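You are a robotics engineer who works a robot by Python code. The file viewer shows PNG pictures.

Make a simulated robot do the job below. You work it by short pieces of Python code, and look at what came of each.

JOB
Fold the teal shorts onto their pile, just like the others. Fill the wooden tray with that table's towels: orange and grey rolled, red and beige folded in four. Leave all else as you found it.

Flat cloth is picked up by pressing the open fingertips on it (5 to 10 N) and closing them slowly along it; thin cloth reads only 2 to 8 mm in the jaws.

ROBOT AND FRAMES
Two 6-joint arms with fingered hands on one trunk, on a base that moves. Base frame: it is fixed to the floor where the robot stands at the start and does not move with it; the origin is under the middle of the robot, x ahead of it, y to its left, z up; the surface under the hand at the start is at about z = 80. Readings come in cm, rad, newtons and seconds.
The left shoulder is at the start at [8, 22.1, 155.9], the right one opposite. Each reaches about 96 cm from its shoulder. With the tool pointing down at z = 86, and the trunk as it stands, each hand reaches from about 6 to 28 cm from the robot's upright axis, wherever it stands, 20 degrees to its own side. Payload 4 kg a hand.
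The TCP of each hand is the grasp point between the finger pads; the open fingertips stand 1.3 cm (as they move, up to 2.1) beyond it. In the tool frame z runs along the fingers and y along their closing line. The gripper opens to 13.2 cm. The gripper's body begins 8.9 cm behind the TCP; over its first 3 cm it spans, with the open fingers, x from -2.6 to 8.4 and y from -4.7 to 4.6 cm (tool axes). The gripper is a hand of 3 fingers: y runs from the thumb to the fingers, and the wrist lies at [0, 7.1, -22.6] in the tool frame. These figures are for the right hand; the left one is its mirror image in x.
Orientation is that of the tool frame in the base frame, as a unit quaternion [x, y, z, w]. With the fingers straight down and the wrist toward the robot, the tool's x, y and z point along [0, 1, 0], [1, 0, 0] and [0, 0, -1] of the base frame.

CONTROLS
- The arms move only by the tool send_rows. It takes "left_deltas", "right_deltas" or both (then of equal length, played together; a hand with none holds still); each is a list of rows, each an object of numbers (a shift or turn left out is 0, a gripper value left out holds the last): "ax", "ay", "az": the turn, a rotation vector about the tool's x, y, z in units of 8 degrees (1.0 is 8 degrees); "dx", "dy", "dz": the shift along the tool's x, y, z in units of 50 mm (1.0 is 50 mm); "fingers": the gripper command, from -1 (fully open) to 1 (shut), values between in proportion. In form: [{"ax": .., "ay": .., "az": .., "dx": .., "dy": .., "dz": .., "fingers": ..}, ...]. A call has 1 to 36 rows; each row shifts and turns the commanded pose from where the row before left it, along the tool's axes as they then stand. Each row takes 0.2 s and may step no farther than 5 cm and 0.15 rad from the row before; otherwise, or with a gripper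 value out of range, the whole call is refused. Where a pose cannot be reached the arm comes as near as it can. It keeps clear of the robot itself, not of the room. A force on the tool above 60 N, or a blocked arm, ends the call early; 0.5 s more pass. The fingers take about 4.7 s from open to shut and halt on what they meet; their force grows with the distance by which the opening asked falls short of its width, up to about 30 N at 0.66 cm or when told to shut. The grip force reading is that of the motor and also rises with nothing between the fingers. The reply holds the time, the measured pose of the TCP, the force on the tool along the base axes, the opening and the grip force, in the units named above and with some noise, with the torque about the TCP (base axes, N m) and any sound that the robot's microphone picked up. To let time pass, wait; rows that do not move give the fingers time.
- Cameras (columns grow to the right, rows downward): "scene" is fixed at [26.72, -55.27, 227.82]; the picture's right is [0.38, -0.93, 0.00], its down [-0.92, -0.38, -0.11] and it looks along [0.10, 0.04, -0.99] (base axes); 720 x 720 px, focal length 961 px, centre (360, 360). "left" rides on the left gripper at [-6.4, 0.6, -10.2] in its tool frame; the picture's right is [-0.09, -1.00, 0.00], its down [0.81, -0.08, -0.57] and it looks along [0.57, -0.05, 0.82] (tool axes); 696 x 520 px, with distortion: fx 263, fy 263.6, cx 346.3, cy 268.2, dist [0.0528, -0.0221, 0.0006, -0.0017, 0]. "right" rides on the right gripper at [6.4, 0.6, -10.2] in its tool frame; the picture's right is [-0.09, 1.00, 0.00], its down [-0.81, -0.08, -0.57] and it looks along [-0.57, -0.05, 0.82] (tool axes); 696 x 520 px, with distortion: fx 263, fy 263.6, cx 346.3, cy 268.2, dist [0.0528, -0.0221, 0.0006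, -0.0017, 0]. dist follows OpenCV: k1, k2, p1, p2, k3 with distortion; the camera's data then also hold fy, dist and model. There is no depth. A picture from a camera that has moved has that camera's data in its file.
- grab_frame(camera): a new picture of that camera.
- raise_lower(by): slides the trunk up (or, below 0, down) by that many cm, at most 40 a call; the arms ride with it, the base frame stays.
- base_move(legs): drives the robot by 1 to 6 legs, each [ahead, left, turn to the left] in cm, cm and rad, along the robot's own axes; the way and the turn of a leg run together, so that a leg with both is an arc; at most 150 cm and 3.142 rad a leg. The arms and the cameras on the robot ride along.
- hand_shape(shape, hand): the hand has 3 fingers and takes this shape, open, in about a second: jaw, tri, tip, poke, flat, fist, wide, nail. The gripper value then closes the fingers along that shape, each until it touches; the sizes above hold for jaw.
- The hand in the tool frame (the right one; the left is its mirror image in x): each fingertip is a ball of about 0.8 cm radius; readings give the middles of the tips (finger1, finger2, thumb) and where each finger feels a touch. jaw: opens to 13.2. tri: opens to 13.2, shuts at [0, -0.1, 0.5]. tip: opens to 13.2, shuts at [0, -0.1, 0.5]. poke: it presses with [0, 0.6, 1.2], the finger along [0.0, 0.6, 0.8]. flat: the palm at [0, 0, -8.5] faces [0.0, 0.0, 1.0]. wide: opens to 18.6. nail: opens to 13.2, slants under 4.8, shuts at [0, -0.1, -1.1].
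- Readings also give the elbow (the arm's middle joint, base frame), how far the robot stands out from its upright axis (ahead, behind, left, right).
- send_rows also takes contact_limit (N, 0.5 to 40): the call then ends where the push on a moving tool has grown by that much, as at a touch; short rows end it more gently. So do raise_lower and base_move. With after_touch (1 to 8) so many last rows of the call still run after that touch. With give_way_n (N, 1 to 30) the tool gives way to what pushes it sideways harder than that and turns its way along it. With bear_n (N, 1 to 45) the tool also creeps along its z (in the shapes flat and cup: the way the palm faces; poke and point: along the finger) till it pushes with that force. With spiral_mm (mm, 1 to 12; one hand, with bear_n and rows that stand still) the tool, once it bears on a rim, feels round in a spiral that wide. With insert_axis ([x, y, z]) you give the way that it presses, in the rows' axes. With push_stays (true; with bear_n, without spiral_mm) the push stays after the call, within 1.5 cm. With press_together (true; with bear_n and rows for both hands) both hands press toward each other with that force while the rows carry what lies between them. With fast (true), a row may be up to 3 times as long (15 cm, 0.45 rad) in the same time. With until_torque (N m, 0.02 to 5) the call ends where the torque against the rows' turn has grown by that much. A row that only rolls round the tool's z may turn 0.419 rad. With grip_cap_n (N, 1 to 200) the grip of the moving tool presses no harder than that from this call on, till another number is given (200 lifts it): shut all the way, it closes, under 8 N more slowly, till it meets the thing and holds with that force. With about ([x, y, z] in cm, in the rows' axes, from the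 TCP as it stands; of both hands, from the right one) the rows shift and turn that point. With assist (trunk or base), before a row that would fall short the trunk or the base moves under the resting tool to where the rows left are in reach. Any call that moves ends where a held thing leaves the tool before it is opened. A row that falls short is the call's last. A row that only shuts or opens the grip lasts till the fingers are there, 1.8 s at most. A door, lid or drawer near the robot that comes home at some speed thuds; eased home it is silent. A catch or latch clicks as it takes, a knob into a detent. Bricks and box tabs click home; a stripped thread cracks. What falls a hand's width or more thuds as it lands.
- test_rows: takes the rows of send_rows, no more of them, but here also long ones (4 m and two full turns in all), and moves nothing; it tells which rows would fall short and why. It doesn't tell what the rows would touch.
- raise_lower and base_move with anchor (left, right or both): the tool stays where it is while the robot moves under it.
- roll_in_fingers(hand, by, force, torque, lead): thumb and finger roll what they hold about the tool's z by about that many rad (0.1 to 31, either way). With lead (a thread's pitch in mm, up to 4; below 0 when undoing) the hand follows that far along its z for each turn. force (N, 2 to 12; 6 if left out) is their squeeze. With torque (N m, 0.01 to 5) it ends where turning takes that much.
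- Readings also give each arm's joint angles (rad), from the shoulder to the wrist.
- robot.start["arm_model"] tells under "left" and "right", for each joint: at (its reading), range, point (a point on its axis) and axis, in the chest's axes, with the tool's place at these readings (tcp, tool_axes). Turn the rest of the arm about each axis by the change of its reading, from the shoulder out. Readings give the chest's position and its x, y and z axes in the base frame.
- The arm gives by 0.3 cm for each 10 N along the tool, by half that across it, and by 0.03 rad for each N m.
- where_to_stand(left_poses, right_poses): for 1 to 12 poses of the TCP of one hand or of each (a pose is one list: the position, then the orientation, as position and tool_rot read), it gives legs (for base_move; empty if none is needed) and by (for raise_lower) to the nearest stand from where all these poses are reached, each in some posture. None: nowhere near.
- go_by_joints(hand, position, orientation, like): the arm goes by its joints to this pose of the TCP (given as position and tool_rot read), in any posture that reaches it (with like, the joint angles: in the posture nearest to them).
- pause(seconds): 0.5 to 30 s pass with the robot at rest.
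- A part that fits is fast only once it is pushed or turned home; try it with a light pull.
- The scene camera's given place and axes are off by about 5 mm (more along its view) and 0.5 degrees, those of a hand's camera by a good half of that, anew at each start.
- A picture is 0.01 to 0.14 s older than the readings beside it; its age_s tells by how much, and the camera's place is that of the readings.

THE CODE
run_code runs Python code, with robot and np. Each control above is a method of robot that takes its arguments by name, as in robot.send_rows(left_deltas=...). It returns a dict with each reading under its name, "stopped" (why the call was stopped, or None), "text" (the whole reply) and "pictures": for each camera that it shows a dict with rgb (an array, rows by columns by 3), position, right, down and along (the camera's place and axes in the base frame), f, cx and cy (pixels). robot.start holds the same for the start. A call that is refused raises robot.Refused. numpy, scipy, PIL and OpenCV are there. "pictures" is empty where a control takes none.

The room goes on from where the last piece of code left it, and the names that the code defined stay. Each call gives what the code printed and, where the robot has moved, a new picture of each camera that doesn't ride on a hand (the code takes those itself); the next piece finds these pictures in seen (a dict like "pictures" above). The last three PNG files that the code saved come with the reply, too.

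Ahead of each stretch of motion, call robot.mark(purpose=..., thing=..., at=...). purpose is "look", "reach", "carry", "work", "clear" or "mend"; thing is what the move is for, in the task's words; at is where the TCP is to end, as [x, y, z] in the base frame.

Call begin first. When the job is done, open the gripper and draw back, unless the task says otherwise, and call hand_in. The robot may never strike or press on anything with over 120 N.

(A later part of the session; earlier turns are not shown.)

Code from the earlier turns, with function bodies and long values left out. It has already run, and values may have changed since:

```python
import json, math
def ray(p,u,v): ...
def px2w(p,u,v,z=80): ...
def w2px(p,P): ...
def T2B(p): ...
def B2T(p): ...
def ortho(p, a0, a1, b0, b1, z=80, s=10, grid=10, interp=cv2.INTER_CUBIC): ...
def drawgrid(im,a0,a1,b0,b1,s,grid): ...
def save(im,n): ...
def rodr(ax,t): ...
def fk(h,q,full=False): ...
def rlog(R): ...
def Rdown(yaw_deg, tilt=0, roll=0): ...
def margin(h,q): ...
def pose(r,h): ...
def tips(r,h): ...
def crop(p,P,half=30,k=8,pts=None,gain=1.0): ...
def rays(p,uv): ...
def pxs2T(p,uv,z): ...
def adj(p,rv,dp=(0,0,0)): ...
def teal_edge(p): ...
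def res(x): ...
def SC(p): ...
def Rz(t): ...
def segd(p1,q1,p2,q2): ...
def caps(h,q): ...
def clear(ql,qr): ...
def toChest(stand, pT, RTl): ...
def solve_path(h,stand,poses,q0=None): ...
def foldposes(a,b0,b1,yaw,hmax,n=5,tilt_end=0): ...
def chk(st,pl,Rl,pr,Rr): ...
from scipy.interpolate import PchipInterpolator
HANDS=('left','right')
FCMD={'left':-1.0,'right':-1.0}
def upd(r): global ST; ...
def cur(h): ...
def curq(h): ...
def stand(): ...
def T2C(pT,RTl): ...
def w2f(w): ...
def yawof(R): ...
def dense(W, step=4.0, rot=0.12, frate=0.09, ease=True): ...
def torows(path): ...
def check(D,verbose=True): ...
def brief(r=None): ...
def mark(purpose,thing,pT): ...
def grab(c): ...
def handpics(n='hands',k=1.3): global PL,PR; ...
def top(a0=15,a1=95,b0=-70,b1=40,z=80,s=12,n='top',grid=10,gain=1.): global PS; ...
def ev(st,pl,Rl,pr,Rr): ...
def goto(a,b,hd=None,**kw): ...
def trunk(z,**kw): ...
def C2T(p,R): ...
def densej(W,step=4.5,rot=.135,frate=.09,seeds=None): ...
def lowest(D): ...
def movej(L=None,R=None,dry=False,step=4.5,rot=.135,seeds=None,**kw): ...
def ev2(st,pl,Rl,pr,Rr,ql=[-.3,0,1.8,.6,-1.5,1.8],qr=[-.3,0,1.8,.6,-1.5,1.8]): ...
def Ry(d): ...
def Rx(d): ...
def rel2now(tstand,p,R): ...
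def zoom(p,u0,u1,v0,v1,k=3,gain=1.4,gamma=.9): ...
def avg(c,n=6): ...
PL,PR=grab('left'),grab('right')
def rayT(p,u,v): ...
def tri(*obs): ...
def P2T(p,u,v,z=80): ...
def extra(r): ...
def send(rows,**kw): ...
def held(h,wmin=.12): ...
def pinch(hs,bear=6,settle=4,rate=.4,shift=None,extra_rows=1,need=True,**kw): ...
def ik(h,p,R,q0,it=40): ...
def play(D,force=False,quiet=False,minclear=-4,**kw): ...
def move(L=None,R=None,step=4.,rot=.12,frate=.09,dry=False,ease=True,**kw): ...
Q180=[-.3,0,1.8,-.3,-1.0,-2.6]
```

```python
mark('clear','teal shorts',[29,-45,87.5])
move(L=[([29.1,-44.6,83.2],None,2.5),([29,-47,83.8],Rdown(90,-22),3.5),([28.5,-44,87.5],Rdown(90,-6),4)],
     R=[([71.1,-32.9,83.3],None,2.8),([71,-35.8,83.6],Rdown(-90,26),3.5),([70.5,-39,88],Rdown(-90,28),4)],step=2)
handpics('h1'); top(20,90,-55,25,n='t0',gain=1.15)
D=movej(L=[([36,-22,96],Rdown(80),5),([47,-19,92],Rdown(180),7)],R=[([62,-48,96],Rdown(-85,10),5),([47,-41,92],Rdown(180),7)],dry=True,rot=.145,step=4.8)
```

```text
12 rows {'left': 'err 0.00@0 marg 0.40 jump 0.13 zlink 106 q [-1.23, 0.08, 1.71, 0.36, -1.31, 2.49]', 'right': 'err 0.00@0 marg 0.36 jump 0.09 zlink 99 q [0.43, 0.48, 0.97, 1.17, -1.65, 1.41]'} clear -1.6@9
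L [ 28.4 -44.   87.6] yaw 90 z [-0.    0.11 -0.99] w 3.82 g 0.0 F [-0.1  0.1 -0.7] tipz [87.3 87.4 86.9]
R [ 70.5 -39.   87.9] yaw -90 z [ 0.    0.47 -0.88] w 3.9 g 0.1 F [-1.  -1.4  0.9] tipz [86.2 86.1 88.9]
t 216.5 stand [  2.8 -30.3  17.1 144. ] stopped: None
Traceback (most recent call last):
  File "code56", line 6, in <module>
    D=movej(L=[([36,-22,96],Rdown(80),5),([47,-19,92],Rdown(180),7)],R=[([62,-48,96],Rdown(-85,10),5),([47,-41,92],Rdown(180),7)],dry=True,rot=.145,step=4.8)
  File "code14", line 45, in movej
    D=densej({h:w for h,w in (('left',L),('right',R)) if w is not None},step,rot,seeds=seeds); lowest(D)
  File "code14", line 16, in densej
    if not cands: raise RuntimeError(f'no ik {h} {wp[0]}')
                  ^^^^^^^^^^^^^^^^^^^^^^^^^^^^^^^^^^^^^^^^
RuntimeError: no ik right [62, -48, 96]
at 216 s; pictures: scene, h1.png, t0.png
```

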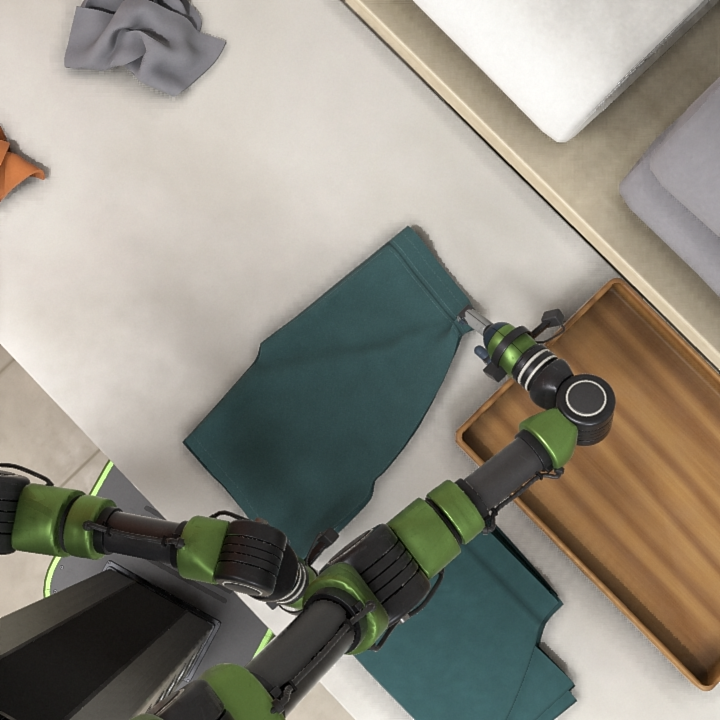

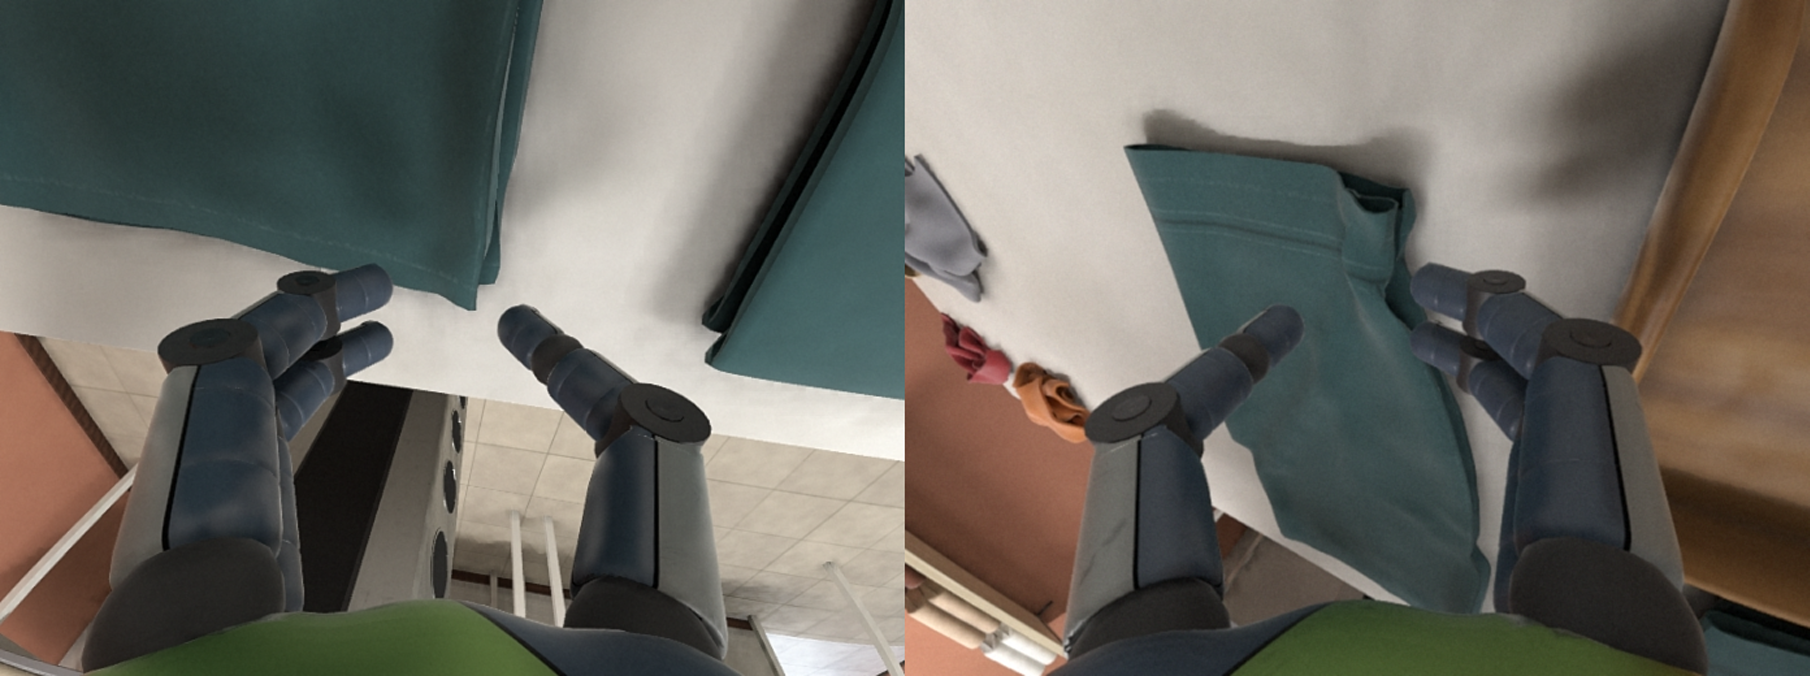

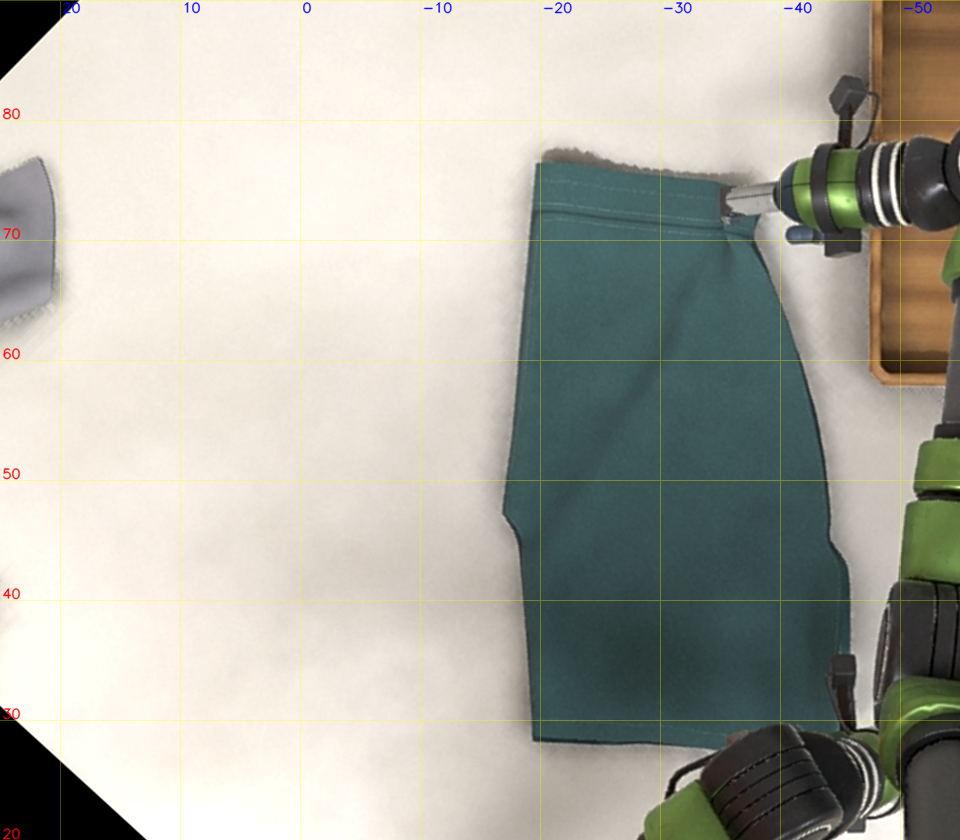

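```python
def iks(h,p,R,seed):
    q,e=ik(h,*T2C(p,R),seed,80)
    if e>.1: raise RuntimeError(f'no ik {h} {p} err {e:.2f}')
    return q
def denseq(K,step=4.8,rot=.142,frate=.1):
    # K: hand -> list of (q,w)
    KK={}
    for h,l in K.items():
        q,_=ik(h,*T2C(*cur(h)),curq(h)); f=FCMD[h]; k=[np.r_[q,f]]
        for q,w in l:
            if w is not None: f=w2f(w)
            k.append(np.r_[q,f])
        KK[h]=np.array(k)
    n=len(next(iter(KK.values())))
    def seglen(h,a,b):
        ps=[fk(h,a[:6]+(b[:6]-a[:6])*t) for t in np.linspace(0,1,8)]
        return max(sum(np.linalg.norm(x[0]-y[0]) for x,y in zip(ps,ps[1:]))/step,sum(np.linalg.norm(rlog(x[1].T@y[1])) for x,y in zip(ps,ps[1:]))/rot,abs(b[6]-a[6])/frate,.3)
    T=np.r_[0,np.cumsum([max(seglen(h,k[i],k[i+1]) for h,k in KK.items()) for i in range(n-1)])]
    for sc_ in np.arange(1,3,.04):
        N=int(math.ceil(T[-1]*sc_))+1; v=np.ones(N)
        if N>4: v[0]=v[-1]=.4; v[1]=v[-2]=.8
        ts=np.clip(np.r_[0,np.cumsum(v)]/v.sum()*T[-1],0,T[-1]); out={}; ok=True
        for h,k in KK.items():
            X=PchipInterpolator(T,k)(ts); o=[C2T(*fk(h,x[:6]))+(x[6],) for x in X]
            o[0]=cur(h)+(FCMD[h],); out[h]=o
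            if max(np.linalg.norm(a[0]-b[0]) for a,b in zip(o,o[1:]))>4.9 or max(np.linalg.norm(rlog(a[1].T@b[1])) for a,b in zip(o,o[1:]))>.148: ok=False
        if ok: return out
YW=174.7
qLe=iks('left',[48.6,-20.9,90],Rdown(YW),Q180); qRe=iks('right',[46.7,-40.7,90],Rdown(YW),Q180)
print(qLe,qRe,curq('left'),curq('right'))
qL1=np.array([-.55,.1,1.9,.2,-1.35,1.6]); qR1=np.array([.35,.3,1.5,.7,-1.4,.8])
qL2=np.array([-.4,.15,1.8,-.1,-1.2,-.6]); qR2=np.array([.2,.05,1.9,.1,-1.15,-.9])
D=denseq({'left':[(qL1,5),(qL2,7),(qLe,7.5)],'right':[(qR1,5),(qR2,7),(qRe,7.5)]}); lowest(D); check(D)
```

```text
[-0.64964509  0.06538651  1.78087209 -0.17866829 -1.17123763 -2.87224422] [-0.06226696 -0.36064577  2.1847105  -0.30768843 -1.1952791  -2.66714676] [-1.234  0.077  1.719  0.347 -1.316  2.498] [ 0.431  0.466  0.995  1.171 -1.649  1.415]
left lowest tip 85.5 at [ 28. -44.  88.] path [[28.0, -44.0, 88.0], [55.0, -18.0, 98.0], [65.0, -11.0, 105.0], [66.0, -17.0, 105.0], [58.0, -21.0, 97.0], [49.0, -21.0, 90.0]]
right lowest tip 84.9 at [ 71. -39.  88.] path [[71.0, -39.0, 88.0], [80.0, -43.0, 95.0], [81.0, -42.0, 105.0], [73.0, -34.0, 105.0], [60.0, -33.0, 96.0], [47.0, -41.0, 90.0]]
52 rows {'left': 'err 0.00@0 marg 0.13 jump 0.13 zlink 107 q [-0.65, 0.07, 1.78, -0.18, -1.17, -2.87]', 'right': 'err 0.01@0 marg 0.33 jump 0.10 zlink 105 q [-0.06, -0.36, 2.18, -0.31, -1.2, -2.67]'} clear 0.8@1
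at 216 s; pictures: none, as the robot has not moved
```

```python
TS=(-1,-26.5,-5.3,144)
pl,Rl=rel2now(TS,[48.6,-20.9,91],Rdown(YW)); pr,Rr=rel2now(TS,[46.7,-40.7,91],Rdown(YW)); print(pl,pr)
qLe=iks('left',pl,Rl,Q180); qRe=iks('right',pr,Rr,Q180)
qL1=np.array([-.6,0,1.95,.2,-1.3,1.7]); qR1=np.array([.35,.15,1.65,.8,-1.4,.8])
qL2=np.array([-.4,-.1,2.0,-.1,-1.1,-.6]); qR2=np.array([.05,-.12,2.0,.2,-1.1,-.9])
D=denseq({'left':[(qL1,5),(qL2,7),(qLe,7.5)],'right':[(qR1,5),(qR2,7),(qRe,7.5)]}); lowest(D); check(D)
print(robot.test_rows(**{h+'_deltas':torows(D[h])[:36] for h in D})['text'].split('\n')[0])
```

```text
[46.45608298 -6.22638172 91.05      ] [ 52.26035032 -25.25164073  91.05      ]
left lowest tip 85.5 at [ 28. -44.  88.] path [[28.0, -44.0, 88.0], [52.0, -18.0, 96.0], [59.0, -11.0, 103.0], [58.0, -15.0, 104.0], [52.0, -15.0, 96.0], [46.0, -6.0, 91.0]]
right lowest tip 84.9 at [ 71. -39.  88.] path [[71.0, -39.0, 88.0], [75.0, -41.0, 95.0], [73.0, -36.0, 103.0], [65.0, -26.0, 103.0], [56.0, -22.0, 96.0], [52.0, -25.0, 91.0]]
51 rows {'left': 'err 0.01@51 marg 0.21 jump 0.13 zlink 106 q [-0.35, -0.04, 1.93, -0.24, -1.23, -2.79]', 'right': 'err 0.01@0 marg 0.20 jump 0.10 zlink 105 q [-0.34, -0.05, 1.94, -0.23, -1.23, -2.8]'} clear 0.8@1
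every row is in reach
at 216 s; pictures: scene
```

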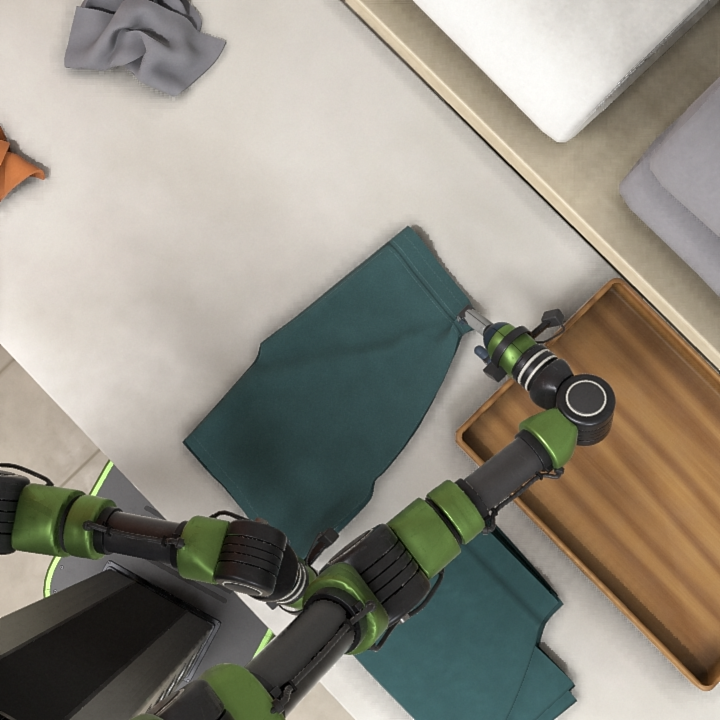

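```python
mark('reach','teal shorts',[48.6,-20.9,82])
play(D)
goto(*TS[:3])
move(L=[([48.6,-20.9,85],Rdown(YW),7.5)],R=[([46.7,-40.7,85],Rdown(YW),7.5)],quiet=True)
handpics('h1'); top(20,90,-55,25,n='t0',gain=1.15)
```

```text
51 rows {'left': 'err 0.01@51 marg 0.21 jump 0.13 zlink 106 q [-0.35, -0.04, 1.93, -0.24, -1.23, -2.79]', 'right': 'err 0.01@0 marg 0.20 jump 0.10 zlink 105 q [-0.34, -0.05, 1.94, -0.23, -1.23, -2.8]'} clear 0.8@1
L [46.6 -6.2 90.8] yaw -163 z [-0. -0. -1.] w 7.45 g 0.0 F [ 0.4 -0.5 -0.1] tipz [90.4 90.3 90.5]
R [ 52.2 -25.2  91.2] yaw -163 z [ 0.  0. -1.] w 7.37 g 0.0 F [0.1 0.2 1.2] tipz [90.7 90.6 90.8]
t 228.6 stand [  2.7 -30.3  17.1 144. ] stopped: None
L [ 48.7 -20.9  90.8] yaw 175 z [-0. -0. -1.] w 7.45 g 0.0 F [-0.1 -0.2 -0.3] tipz [90.4 90.3 90.4]
R [ 46.6 -40.7  91.1] yaw 175 z [-0.  0. -1.] w 7.37 g 0.1 F [0.3 0.1 0.4] tipz [90.6 90.5 90.7]
t 230.3 stand [ -1.  -25.9  -5.  144. ] stopped: None
at 232 s; pictures: scene, h1.png, t0.png
```

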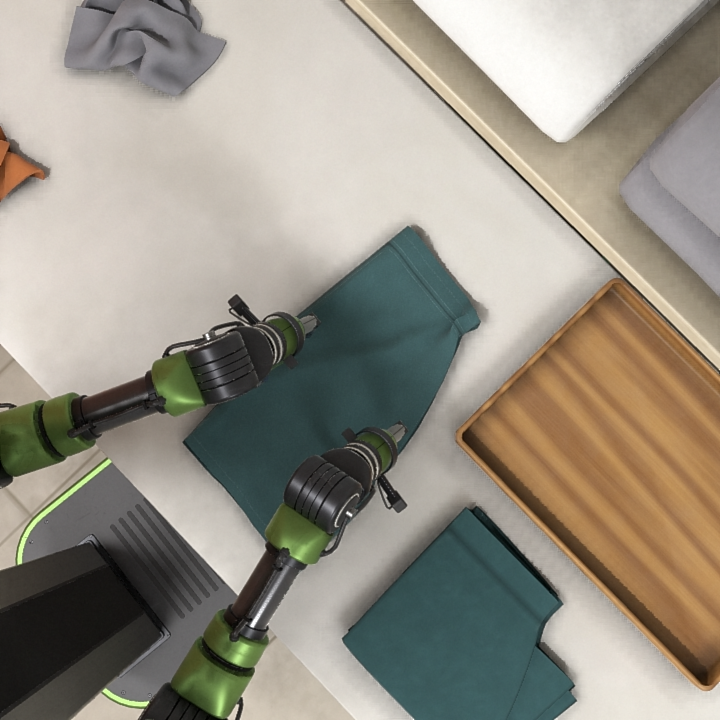

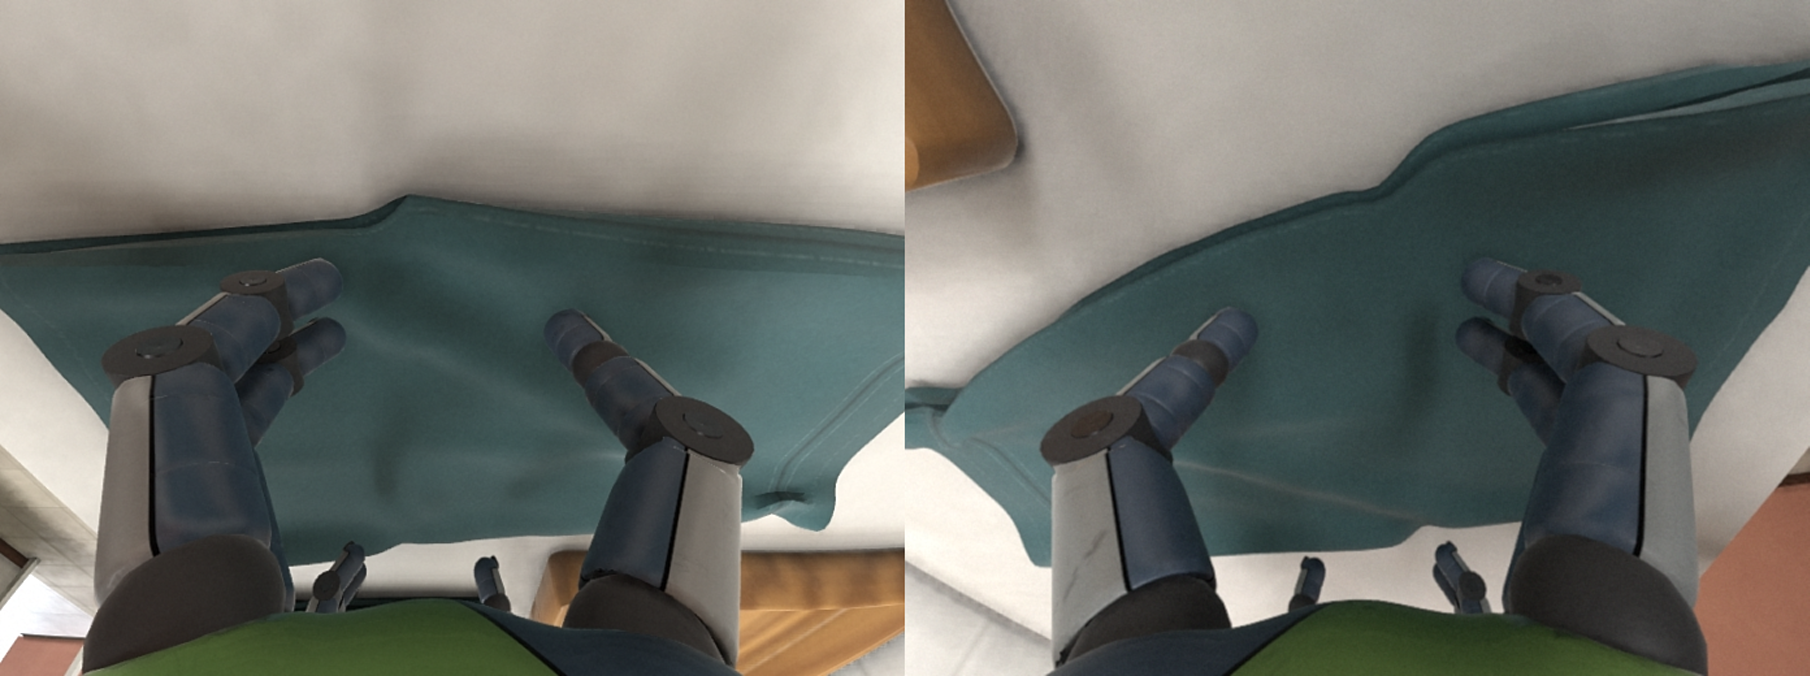

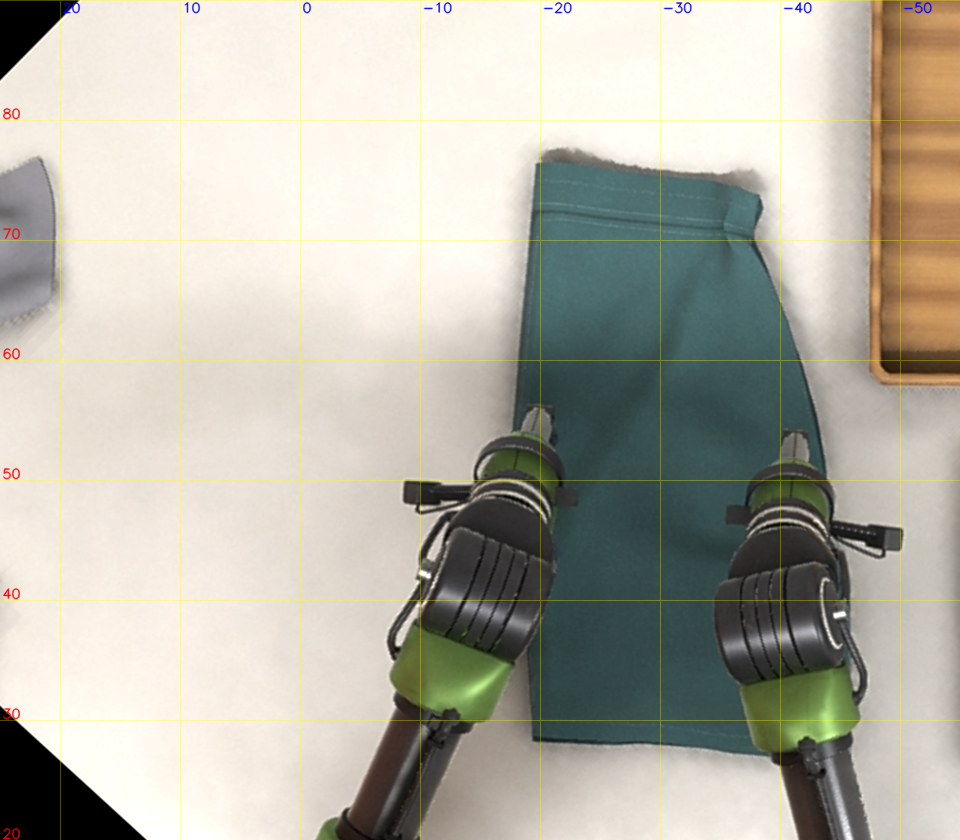

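```python
move(L=[([48.6,-20.9,82.4],Rdown(YW,-.7),7.5)],R=[([46.7,-40.7,82.4],Rdown(YW,-.7),7.5)],step=1.3,quiet=True)
pinch(HANDS,bear=8,settle=5,rate=.4)
handpics('h1',k=1.4)
```

```text
L [ 48.7 -21.   81.6] yaw 175 z [-0.01  0.   -1.  ] w 1.36 g 29.8 F [-0.2 -0.8  7.6] tipz [81.1 81.2 81.5]
R [ 46.7 -40.7  81.5] yaw 174 z [-0.01  0.   -1.  ] w 1.33 g 30.3 F [-0.5  1.1  8.5] tipz [81.2 81.2 81.4]
t 244.8 stand [ -1.  -25.9  -5.  144.1] stopped: None
at 245 s; pictures: scene, h1.png
```

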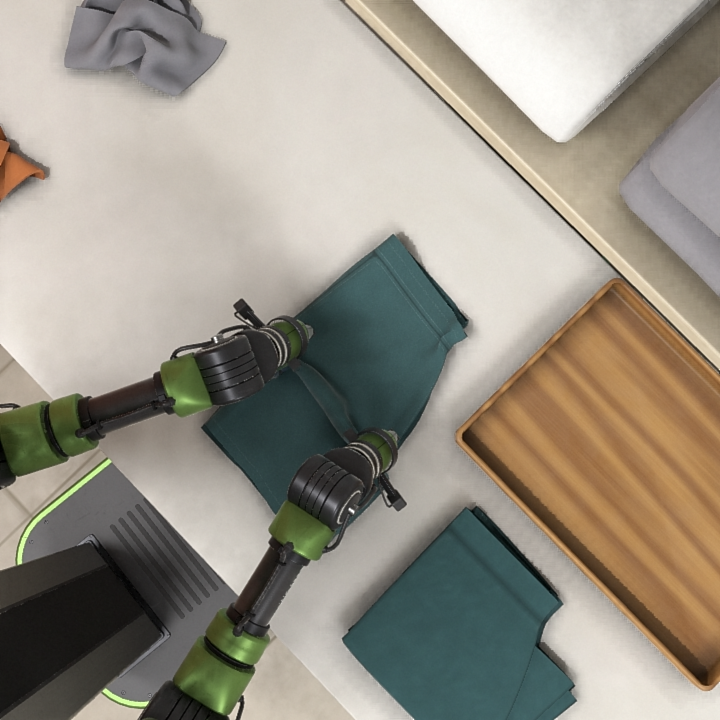

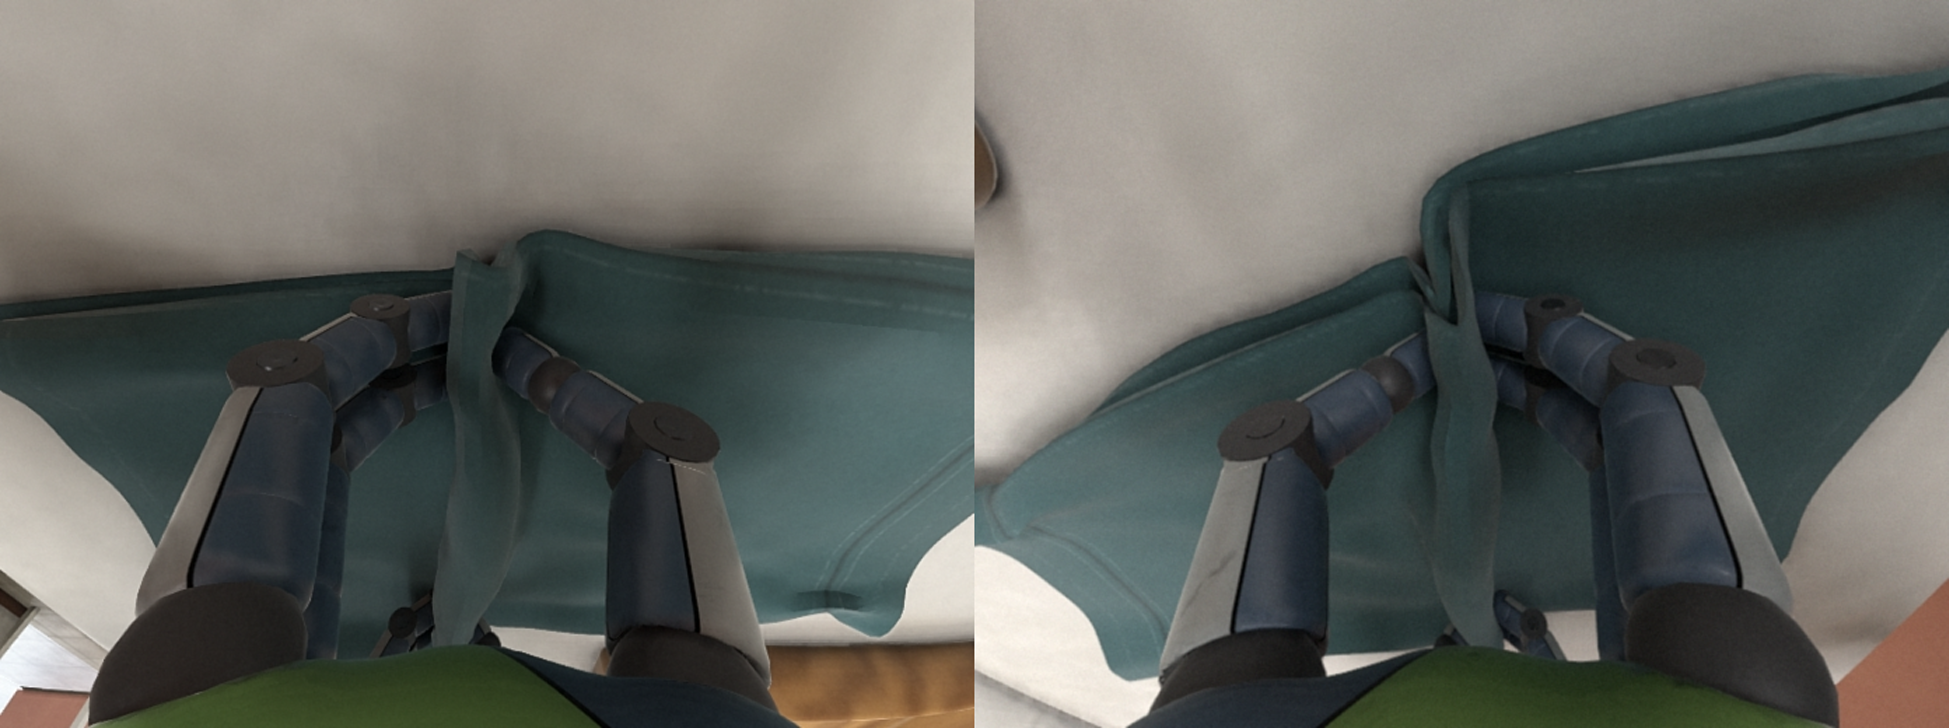

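```python
mark('carry','teal shorts',[25.5,-60,86])
move(L=[([48.7,-20.9,91],Rdown(YW))],R=[([46.7,-40.8,91],Rdown(YW))],step=2)
handpics('h1',k=1.4)
```

```text
7 rows {'left': 'err 0.01@7 marg 0.21 jump 0.05 zlink 104 q [-0.35, -0.03, 1.92, -0.24, -1.23, -2.79]', 'right': 'err 0.01@7 marg 0.20 jump 0.05 zlink 104 q [-0.33, -0.04, 1.93, -0.22, -1.23, -2.81]'} clear 6.8@0
L [ 48.7 -20.9  90.6] yaw 175 z [-0.01  0.   -1.  ] w 1.29 g 30.0 F [ 0.2 -0.7 -1.5] tipz [90.2 90.2 90.4]
R [ 46.7 -40.8  90.7] yaw 175 z [-0.  0. -1.] w 1.29 g 29.7 F [0.1 0.7 0.2] tipz [90.3 90.3 90.6]
t 246.9 stand [ -1.  -25.9  -5.  144. ] stopped: None
at 247 s; pictures: scene, h1.png
```

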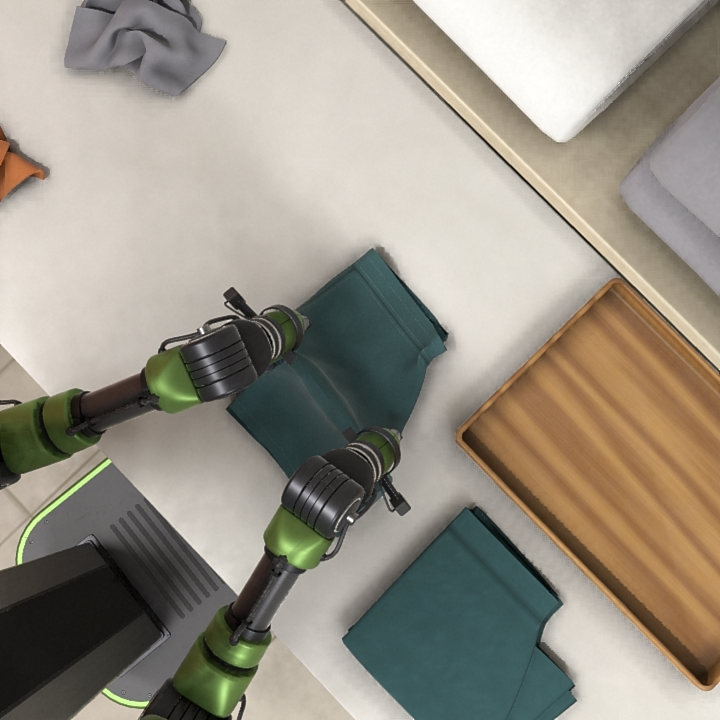

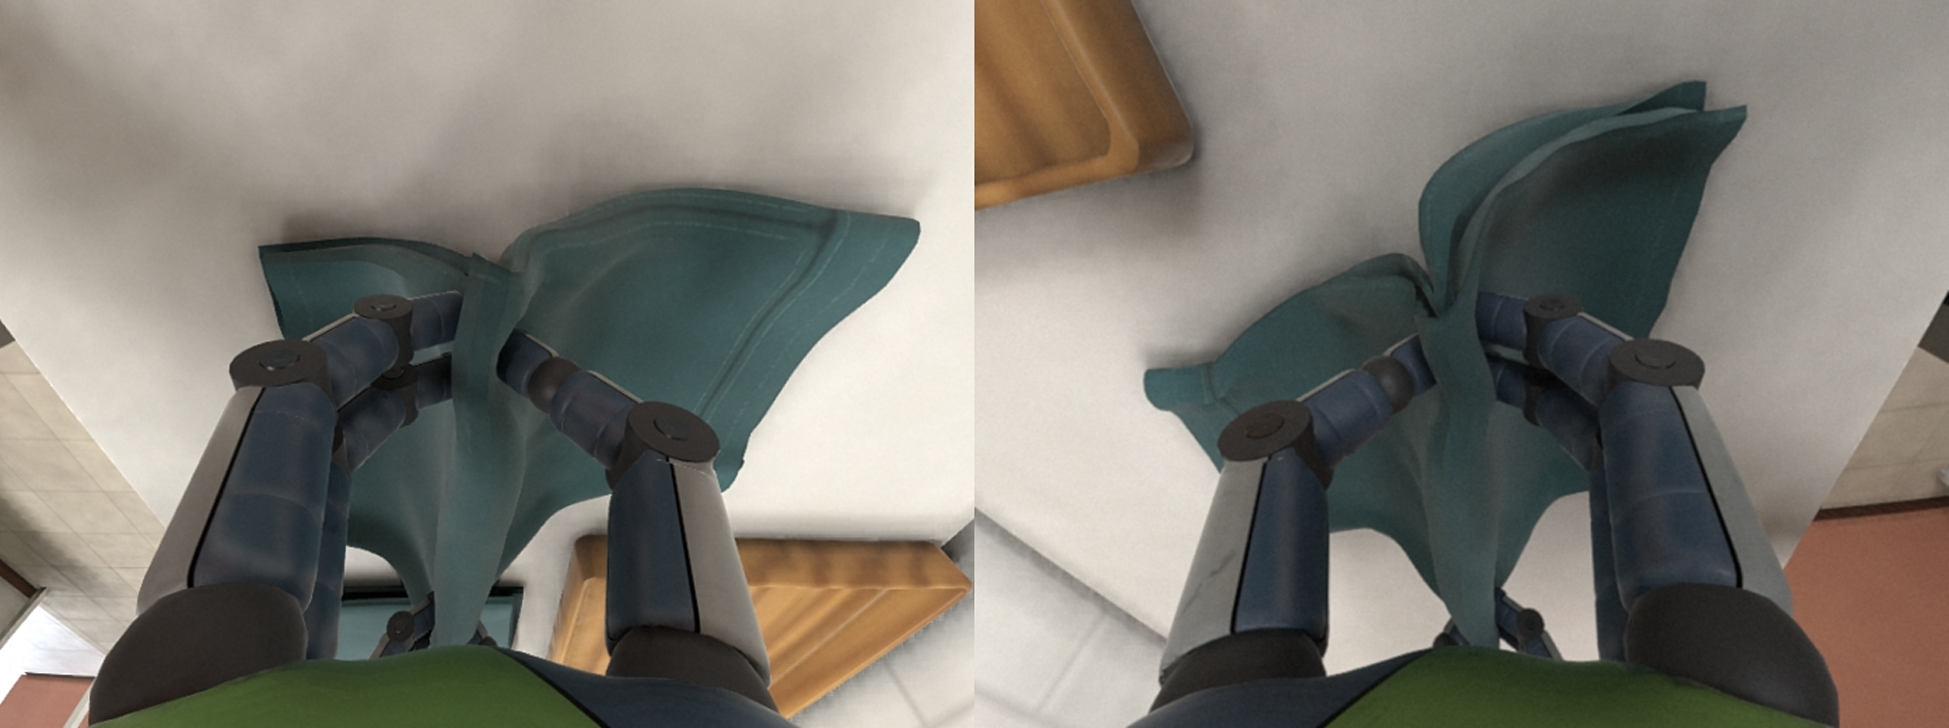

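```python
trunk(158.5)
TS=(-9,-70.2,0,158.5)
pl,Rl=rel2now(TS,[53,-60.1,113],Ry(-22)@Rdown(180)); pr,Rr=rel2now(TS,[53,-80.3,113],Ry(-22)@Rdown(180))
move(L=[(pl,Rl)],R=[(pr,Rr)],step=2.5)
held('left');held('right')
handpics('h0')
goto(*TS[:3])
upd(robot.pause(seconds=1))
handpics('h1',k=1.4)
```

```text
L [ 48.6 -20.9 104.9] yaw 175 z [-0.01  0.   -1.  ] w 1.29 g 29.8 F [ 0.2 -0.7 -1.7] tipz [104.6 104.5 104.7]
R [ 46.7 -40.8 105. ] yaw 175 z [-0.  0. -1.] w 1.29 g 29.7 F [0.1 0.8 0.3] tipz [104.7 104.6 104.9]
t 249.2 stand [ -1.  -25.9  -5.  158.5] stopped: None
9 rows {'left': 'err 0.01@9 marg 0.20 jump 0.05 zlink 121 q [-0.29, 0.1, 1.86, -0.33, -0.93, -2.8]', 'right': 'err 0.01@9 marg 0.19 jump 0.04 zlink 121 q [-0.3, 0.11, 1.85, -0.33, -0.93, -2.79]'} clear 7.0@0
L [ 61.6 -21.3 113.2] yaw 175 z [ 0.38 -0.04 -0.93] w 1.29 g 30.3 F [-0.6 -0.9 -2.9] tipz [112.6 112.6 113.5]
R [ 59.9 -41.4 113.2] yaw 175 z [ 0.37 -0.04 -0.93] w 1.29 g 29.6 F [-0.7  2.1  1.1] tipz [112.5 112.5 113.4]
t 251.7 stand [ -1.  -25.9  -5.  158.5] stopped: None
L [ 52.8 -60.2 113.2] yaw 180 z [ 0.38 -0.   -0.93] w 1.29 g 30.2 F [-0.  -1.  -2.6] tipz [112.6 112.6 113.5]
R [ 52.7 -80.4 113.1] yaw 179 z [ 0.37 -0.01 -0.93] w 1.29 g 29.8 F [-0.8  2.5  0.8] tipz [112.5 112.5 113.4]
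t 255.9 stand [ -8.9 -70.3  -0.2 158.5] stopped: None
at 257 s; pictures: scene, h0.png, h1.png
```

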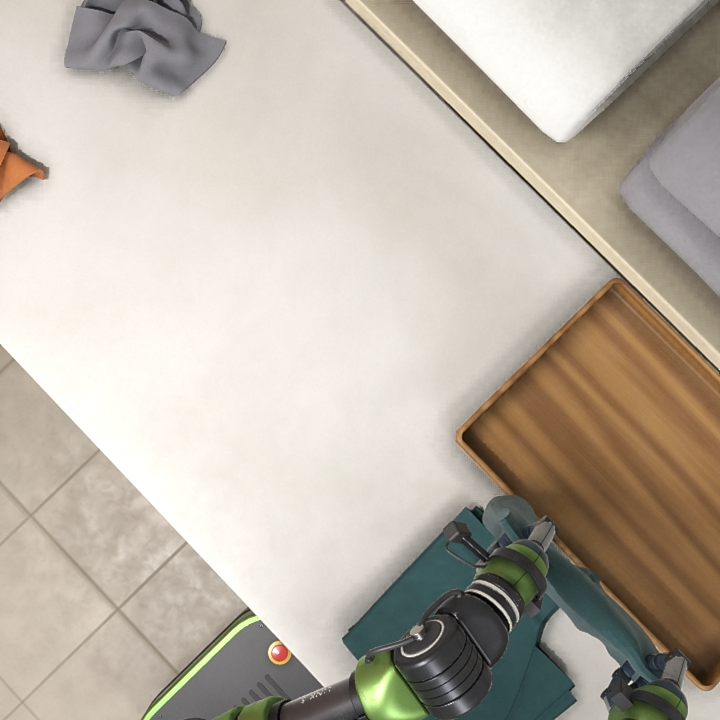

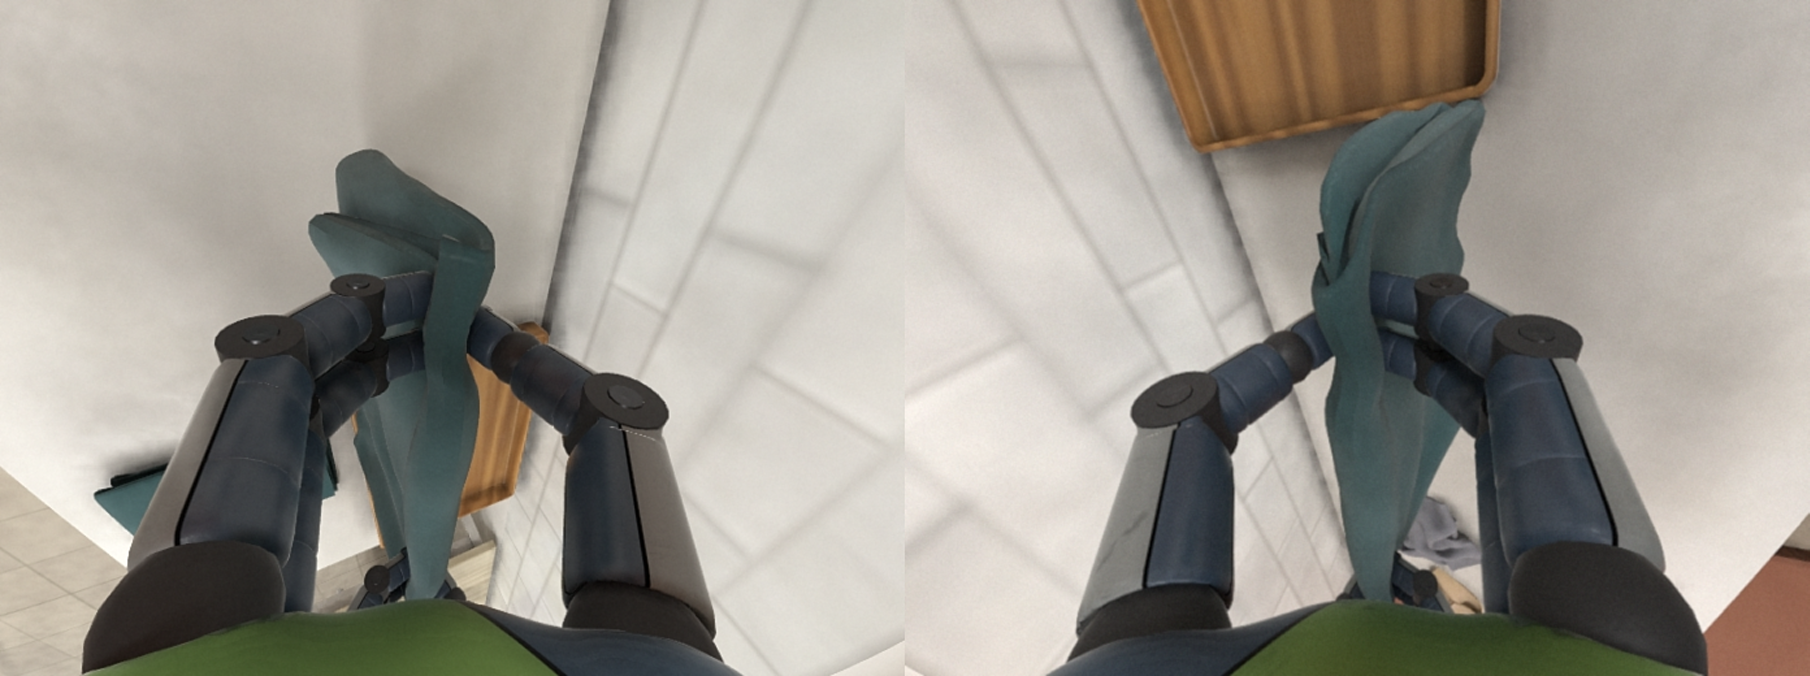

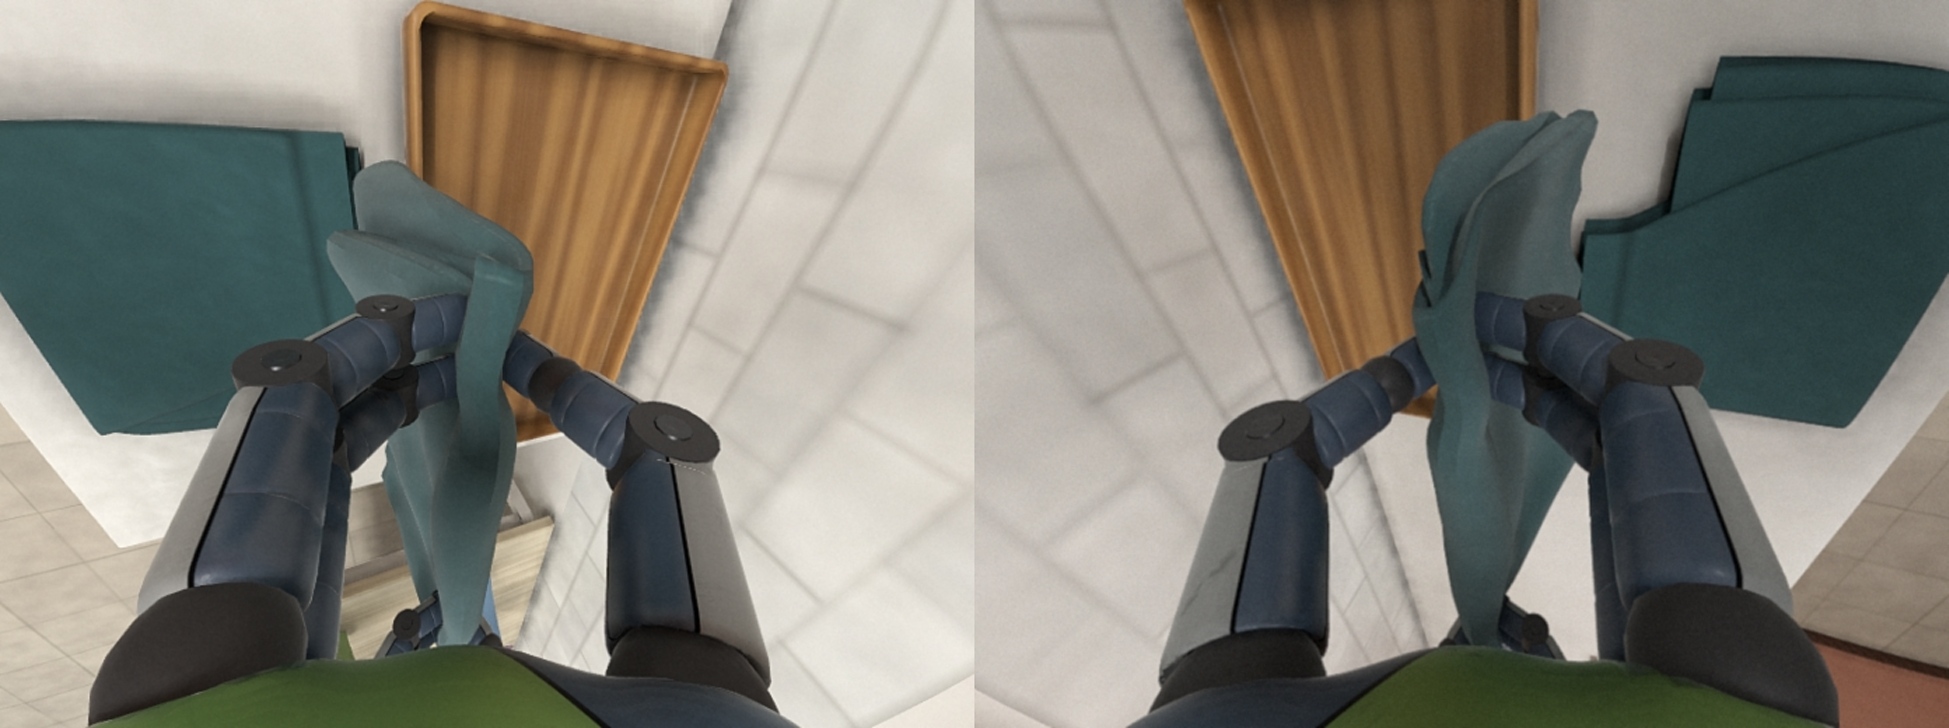

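```python
def both(l): 
    return dict(L=[([a,bl,z],Ry(-p)@Rdown(180)) for a,z,p,bl,br in l],R=[([a,br,z],Ry(-p)@Rdown(180)) for a,z,p,bl,br in l])
move(**both([(53,109,24,-60.1,-80.3),(46.5,101,32,-60.1,-80.3),(36,91.5,45,-60.2,-80.3)]),step=2)
handpics('h1',k=1.4); top(15,65,-100,-45,z=83,s=18,n='t0',grid=5,gain=1.2)
```

```text
17 rows {'left': 'err 0.01@7 marg 0.21 jump 0.21 zlink 103 q [-0.65, -0.32, 1.41, -2.02, -0.74, -0.93]', 'right': 'err 0.01@7 marg 0.22 jump 0.22 zlink 103 q [-0.63, -0.32, 1.41, -2.04, -0.72, -0.91]'} clear 7.1@17
L [ 35.9 -60.2  91.5] yaw -180 z [ 0.71  0.   -0.71] w 1.33 g 29.8 F [-0.7  0.4 -2.3] tipz [90.7 90.7 92.2]
R [ 35.9 -80.3  91.5] yaw -180 z [ 0.71  0.   -0.71] w 1.29 g 30.0 F [-1.2  0.6  3.3] tipz [90.7 90.7 92.2]
t 263.2 stand [ -8.9 -70.3  -0.2 158.5] stopped: None
at 263 s; pictures: scene, h1.png, t0.png
```

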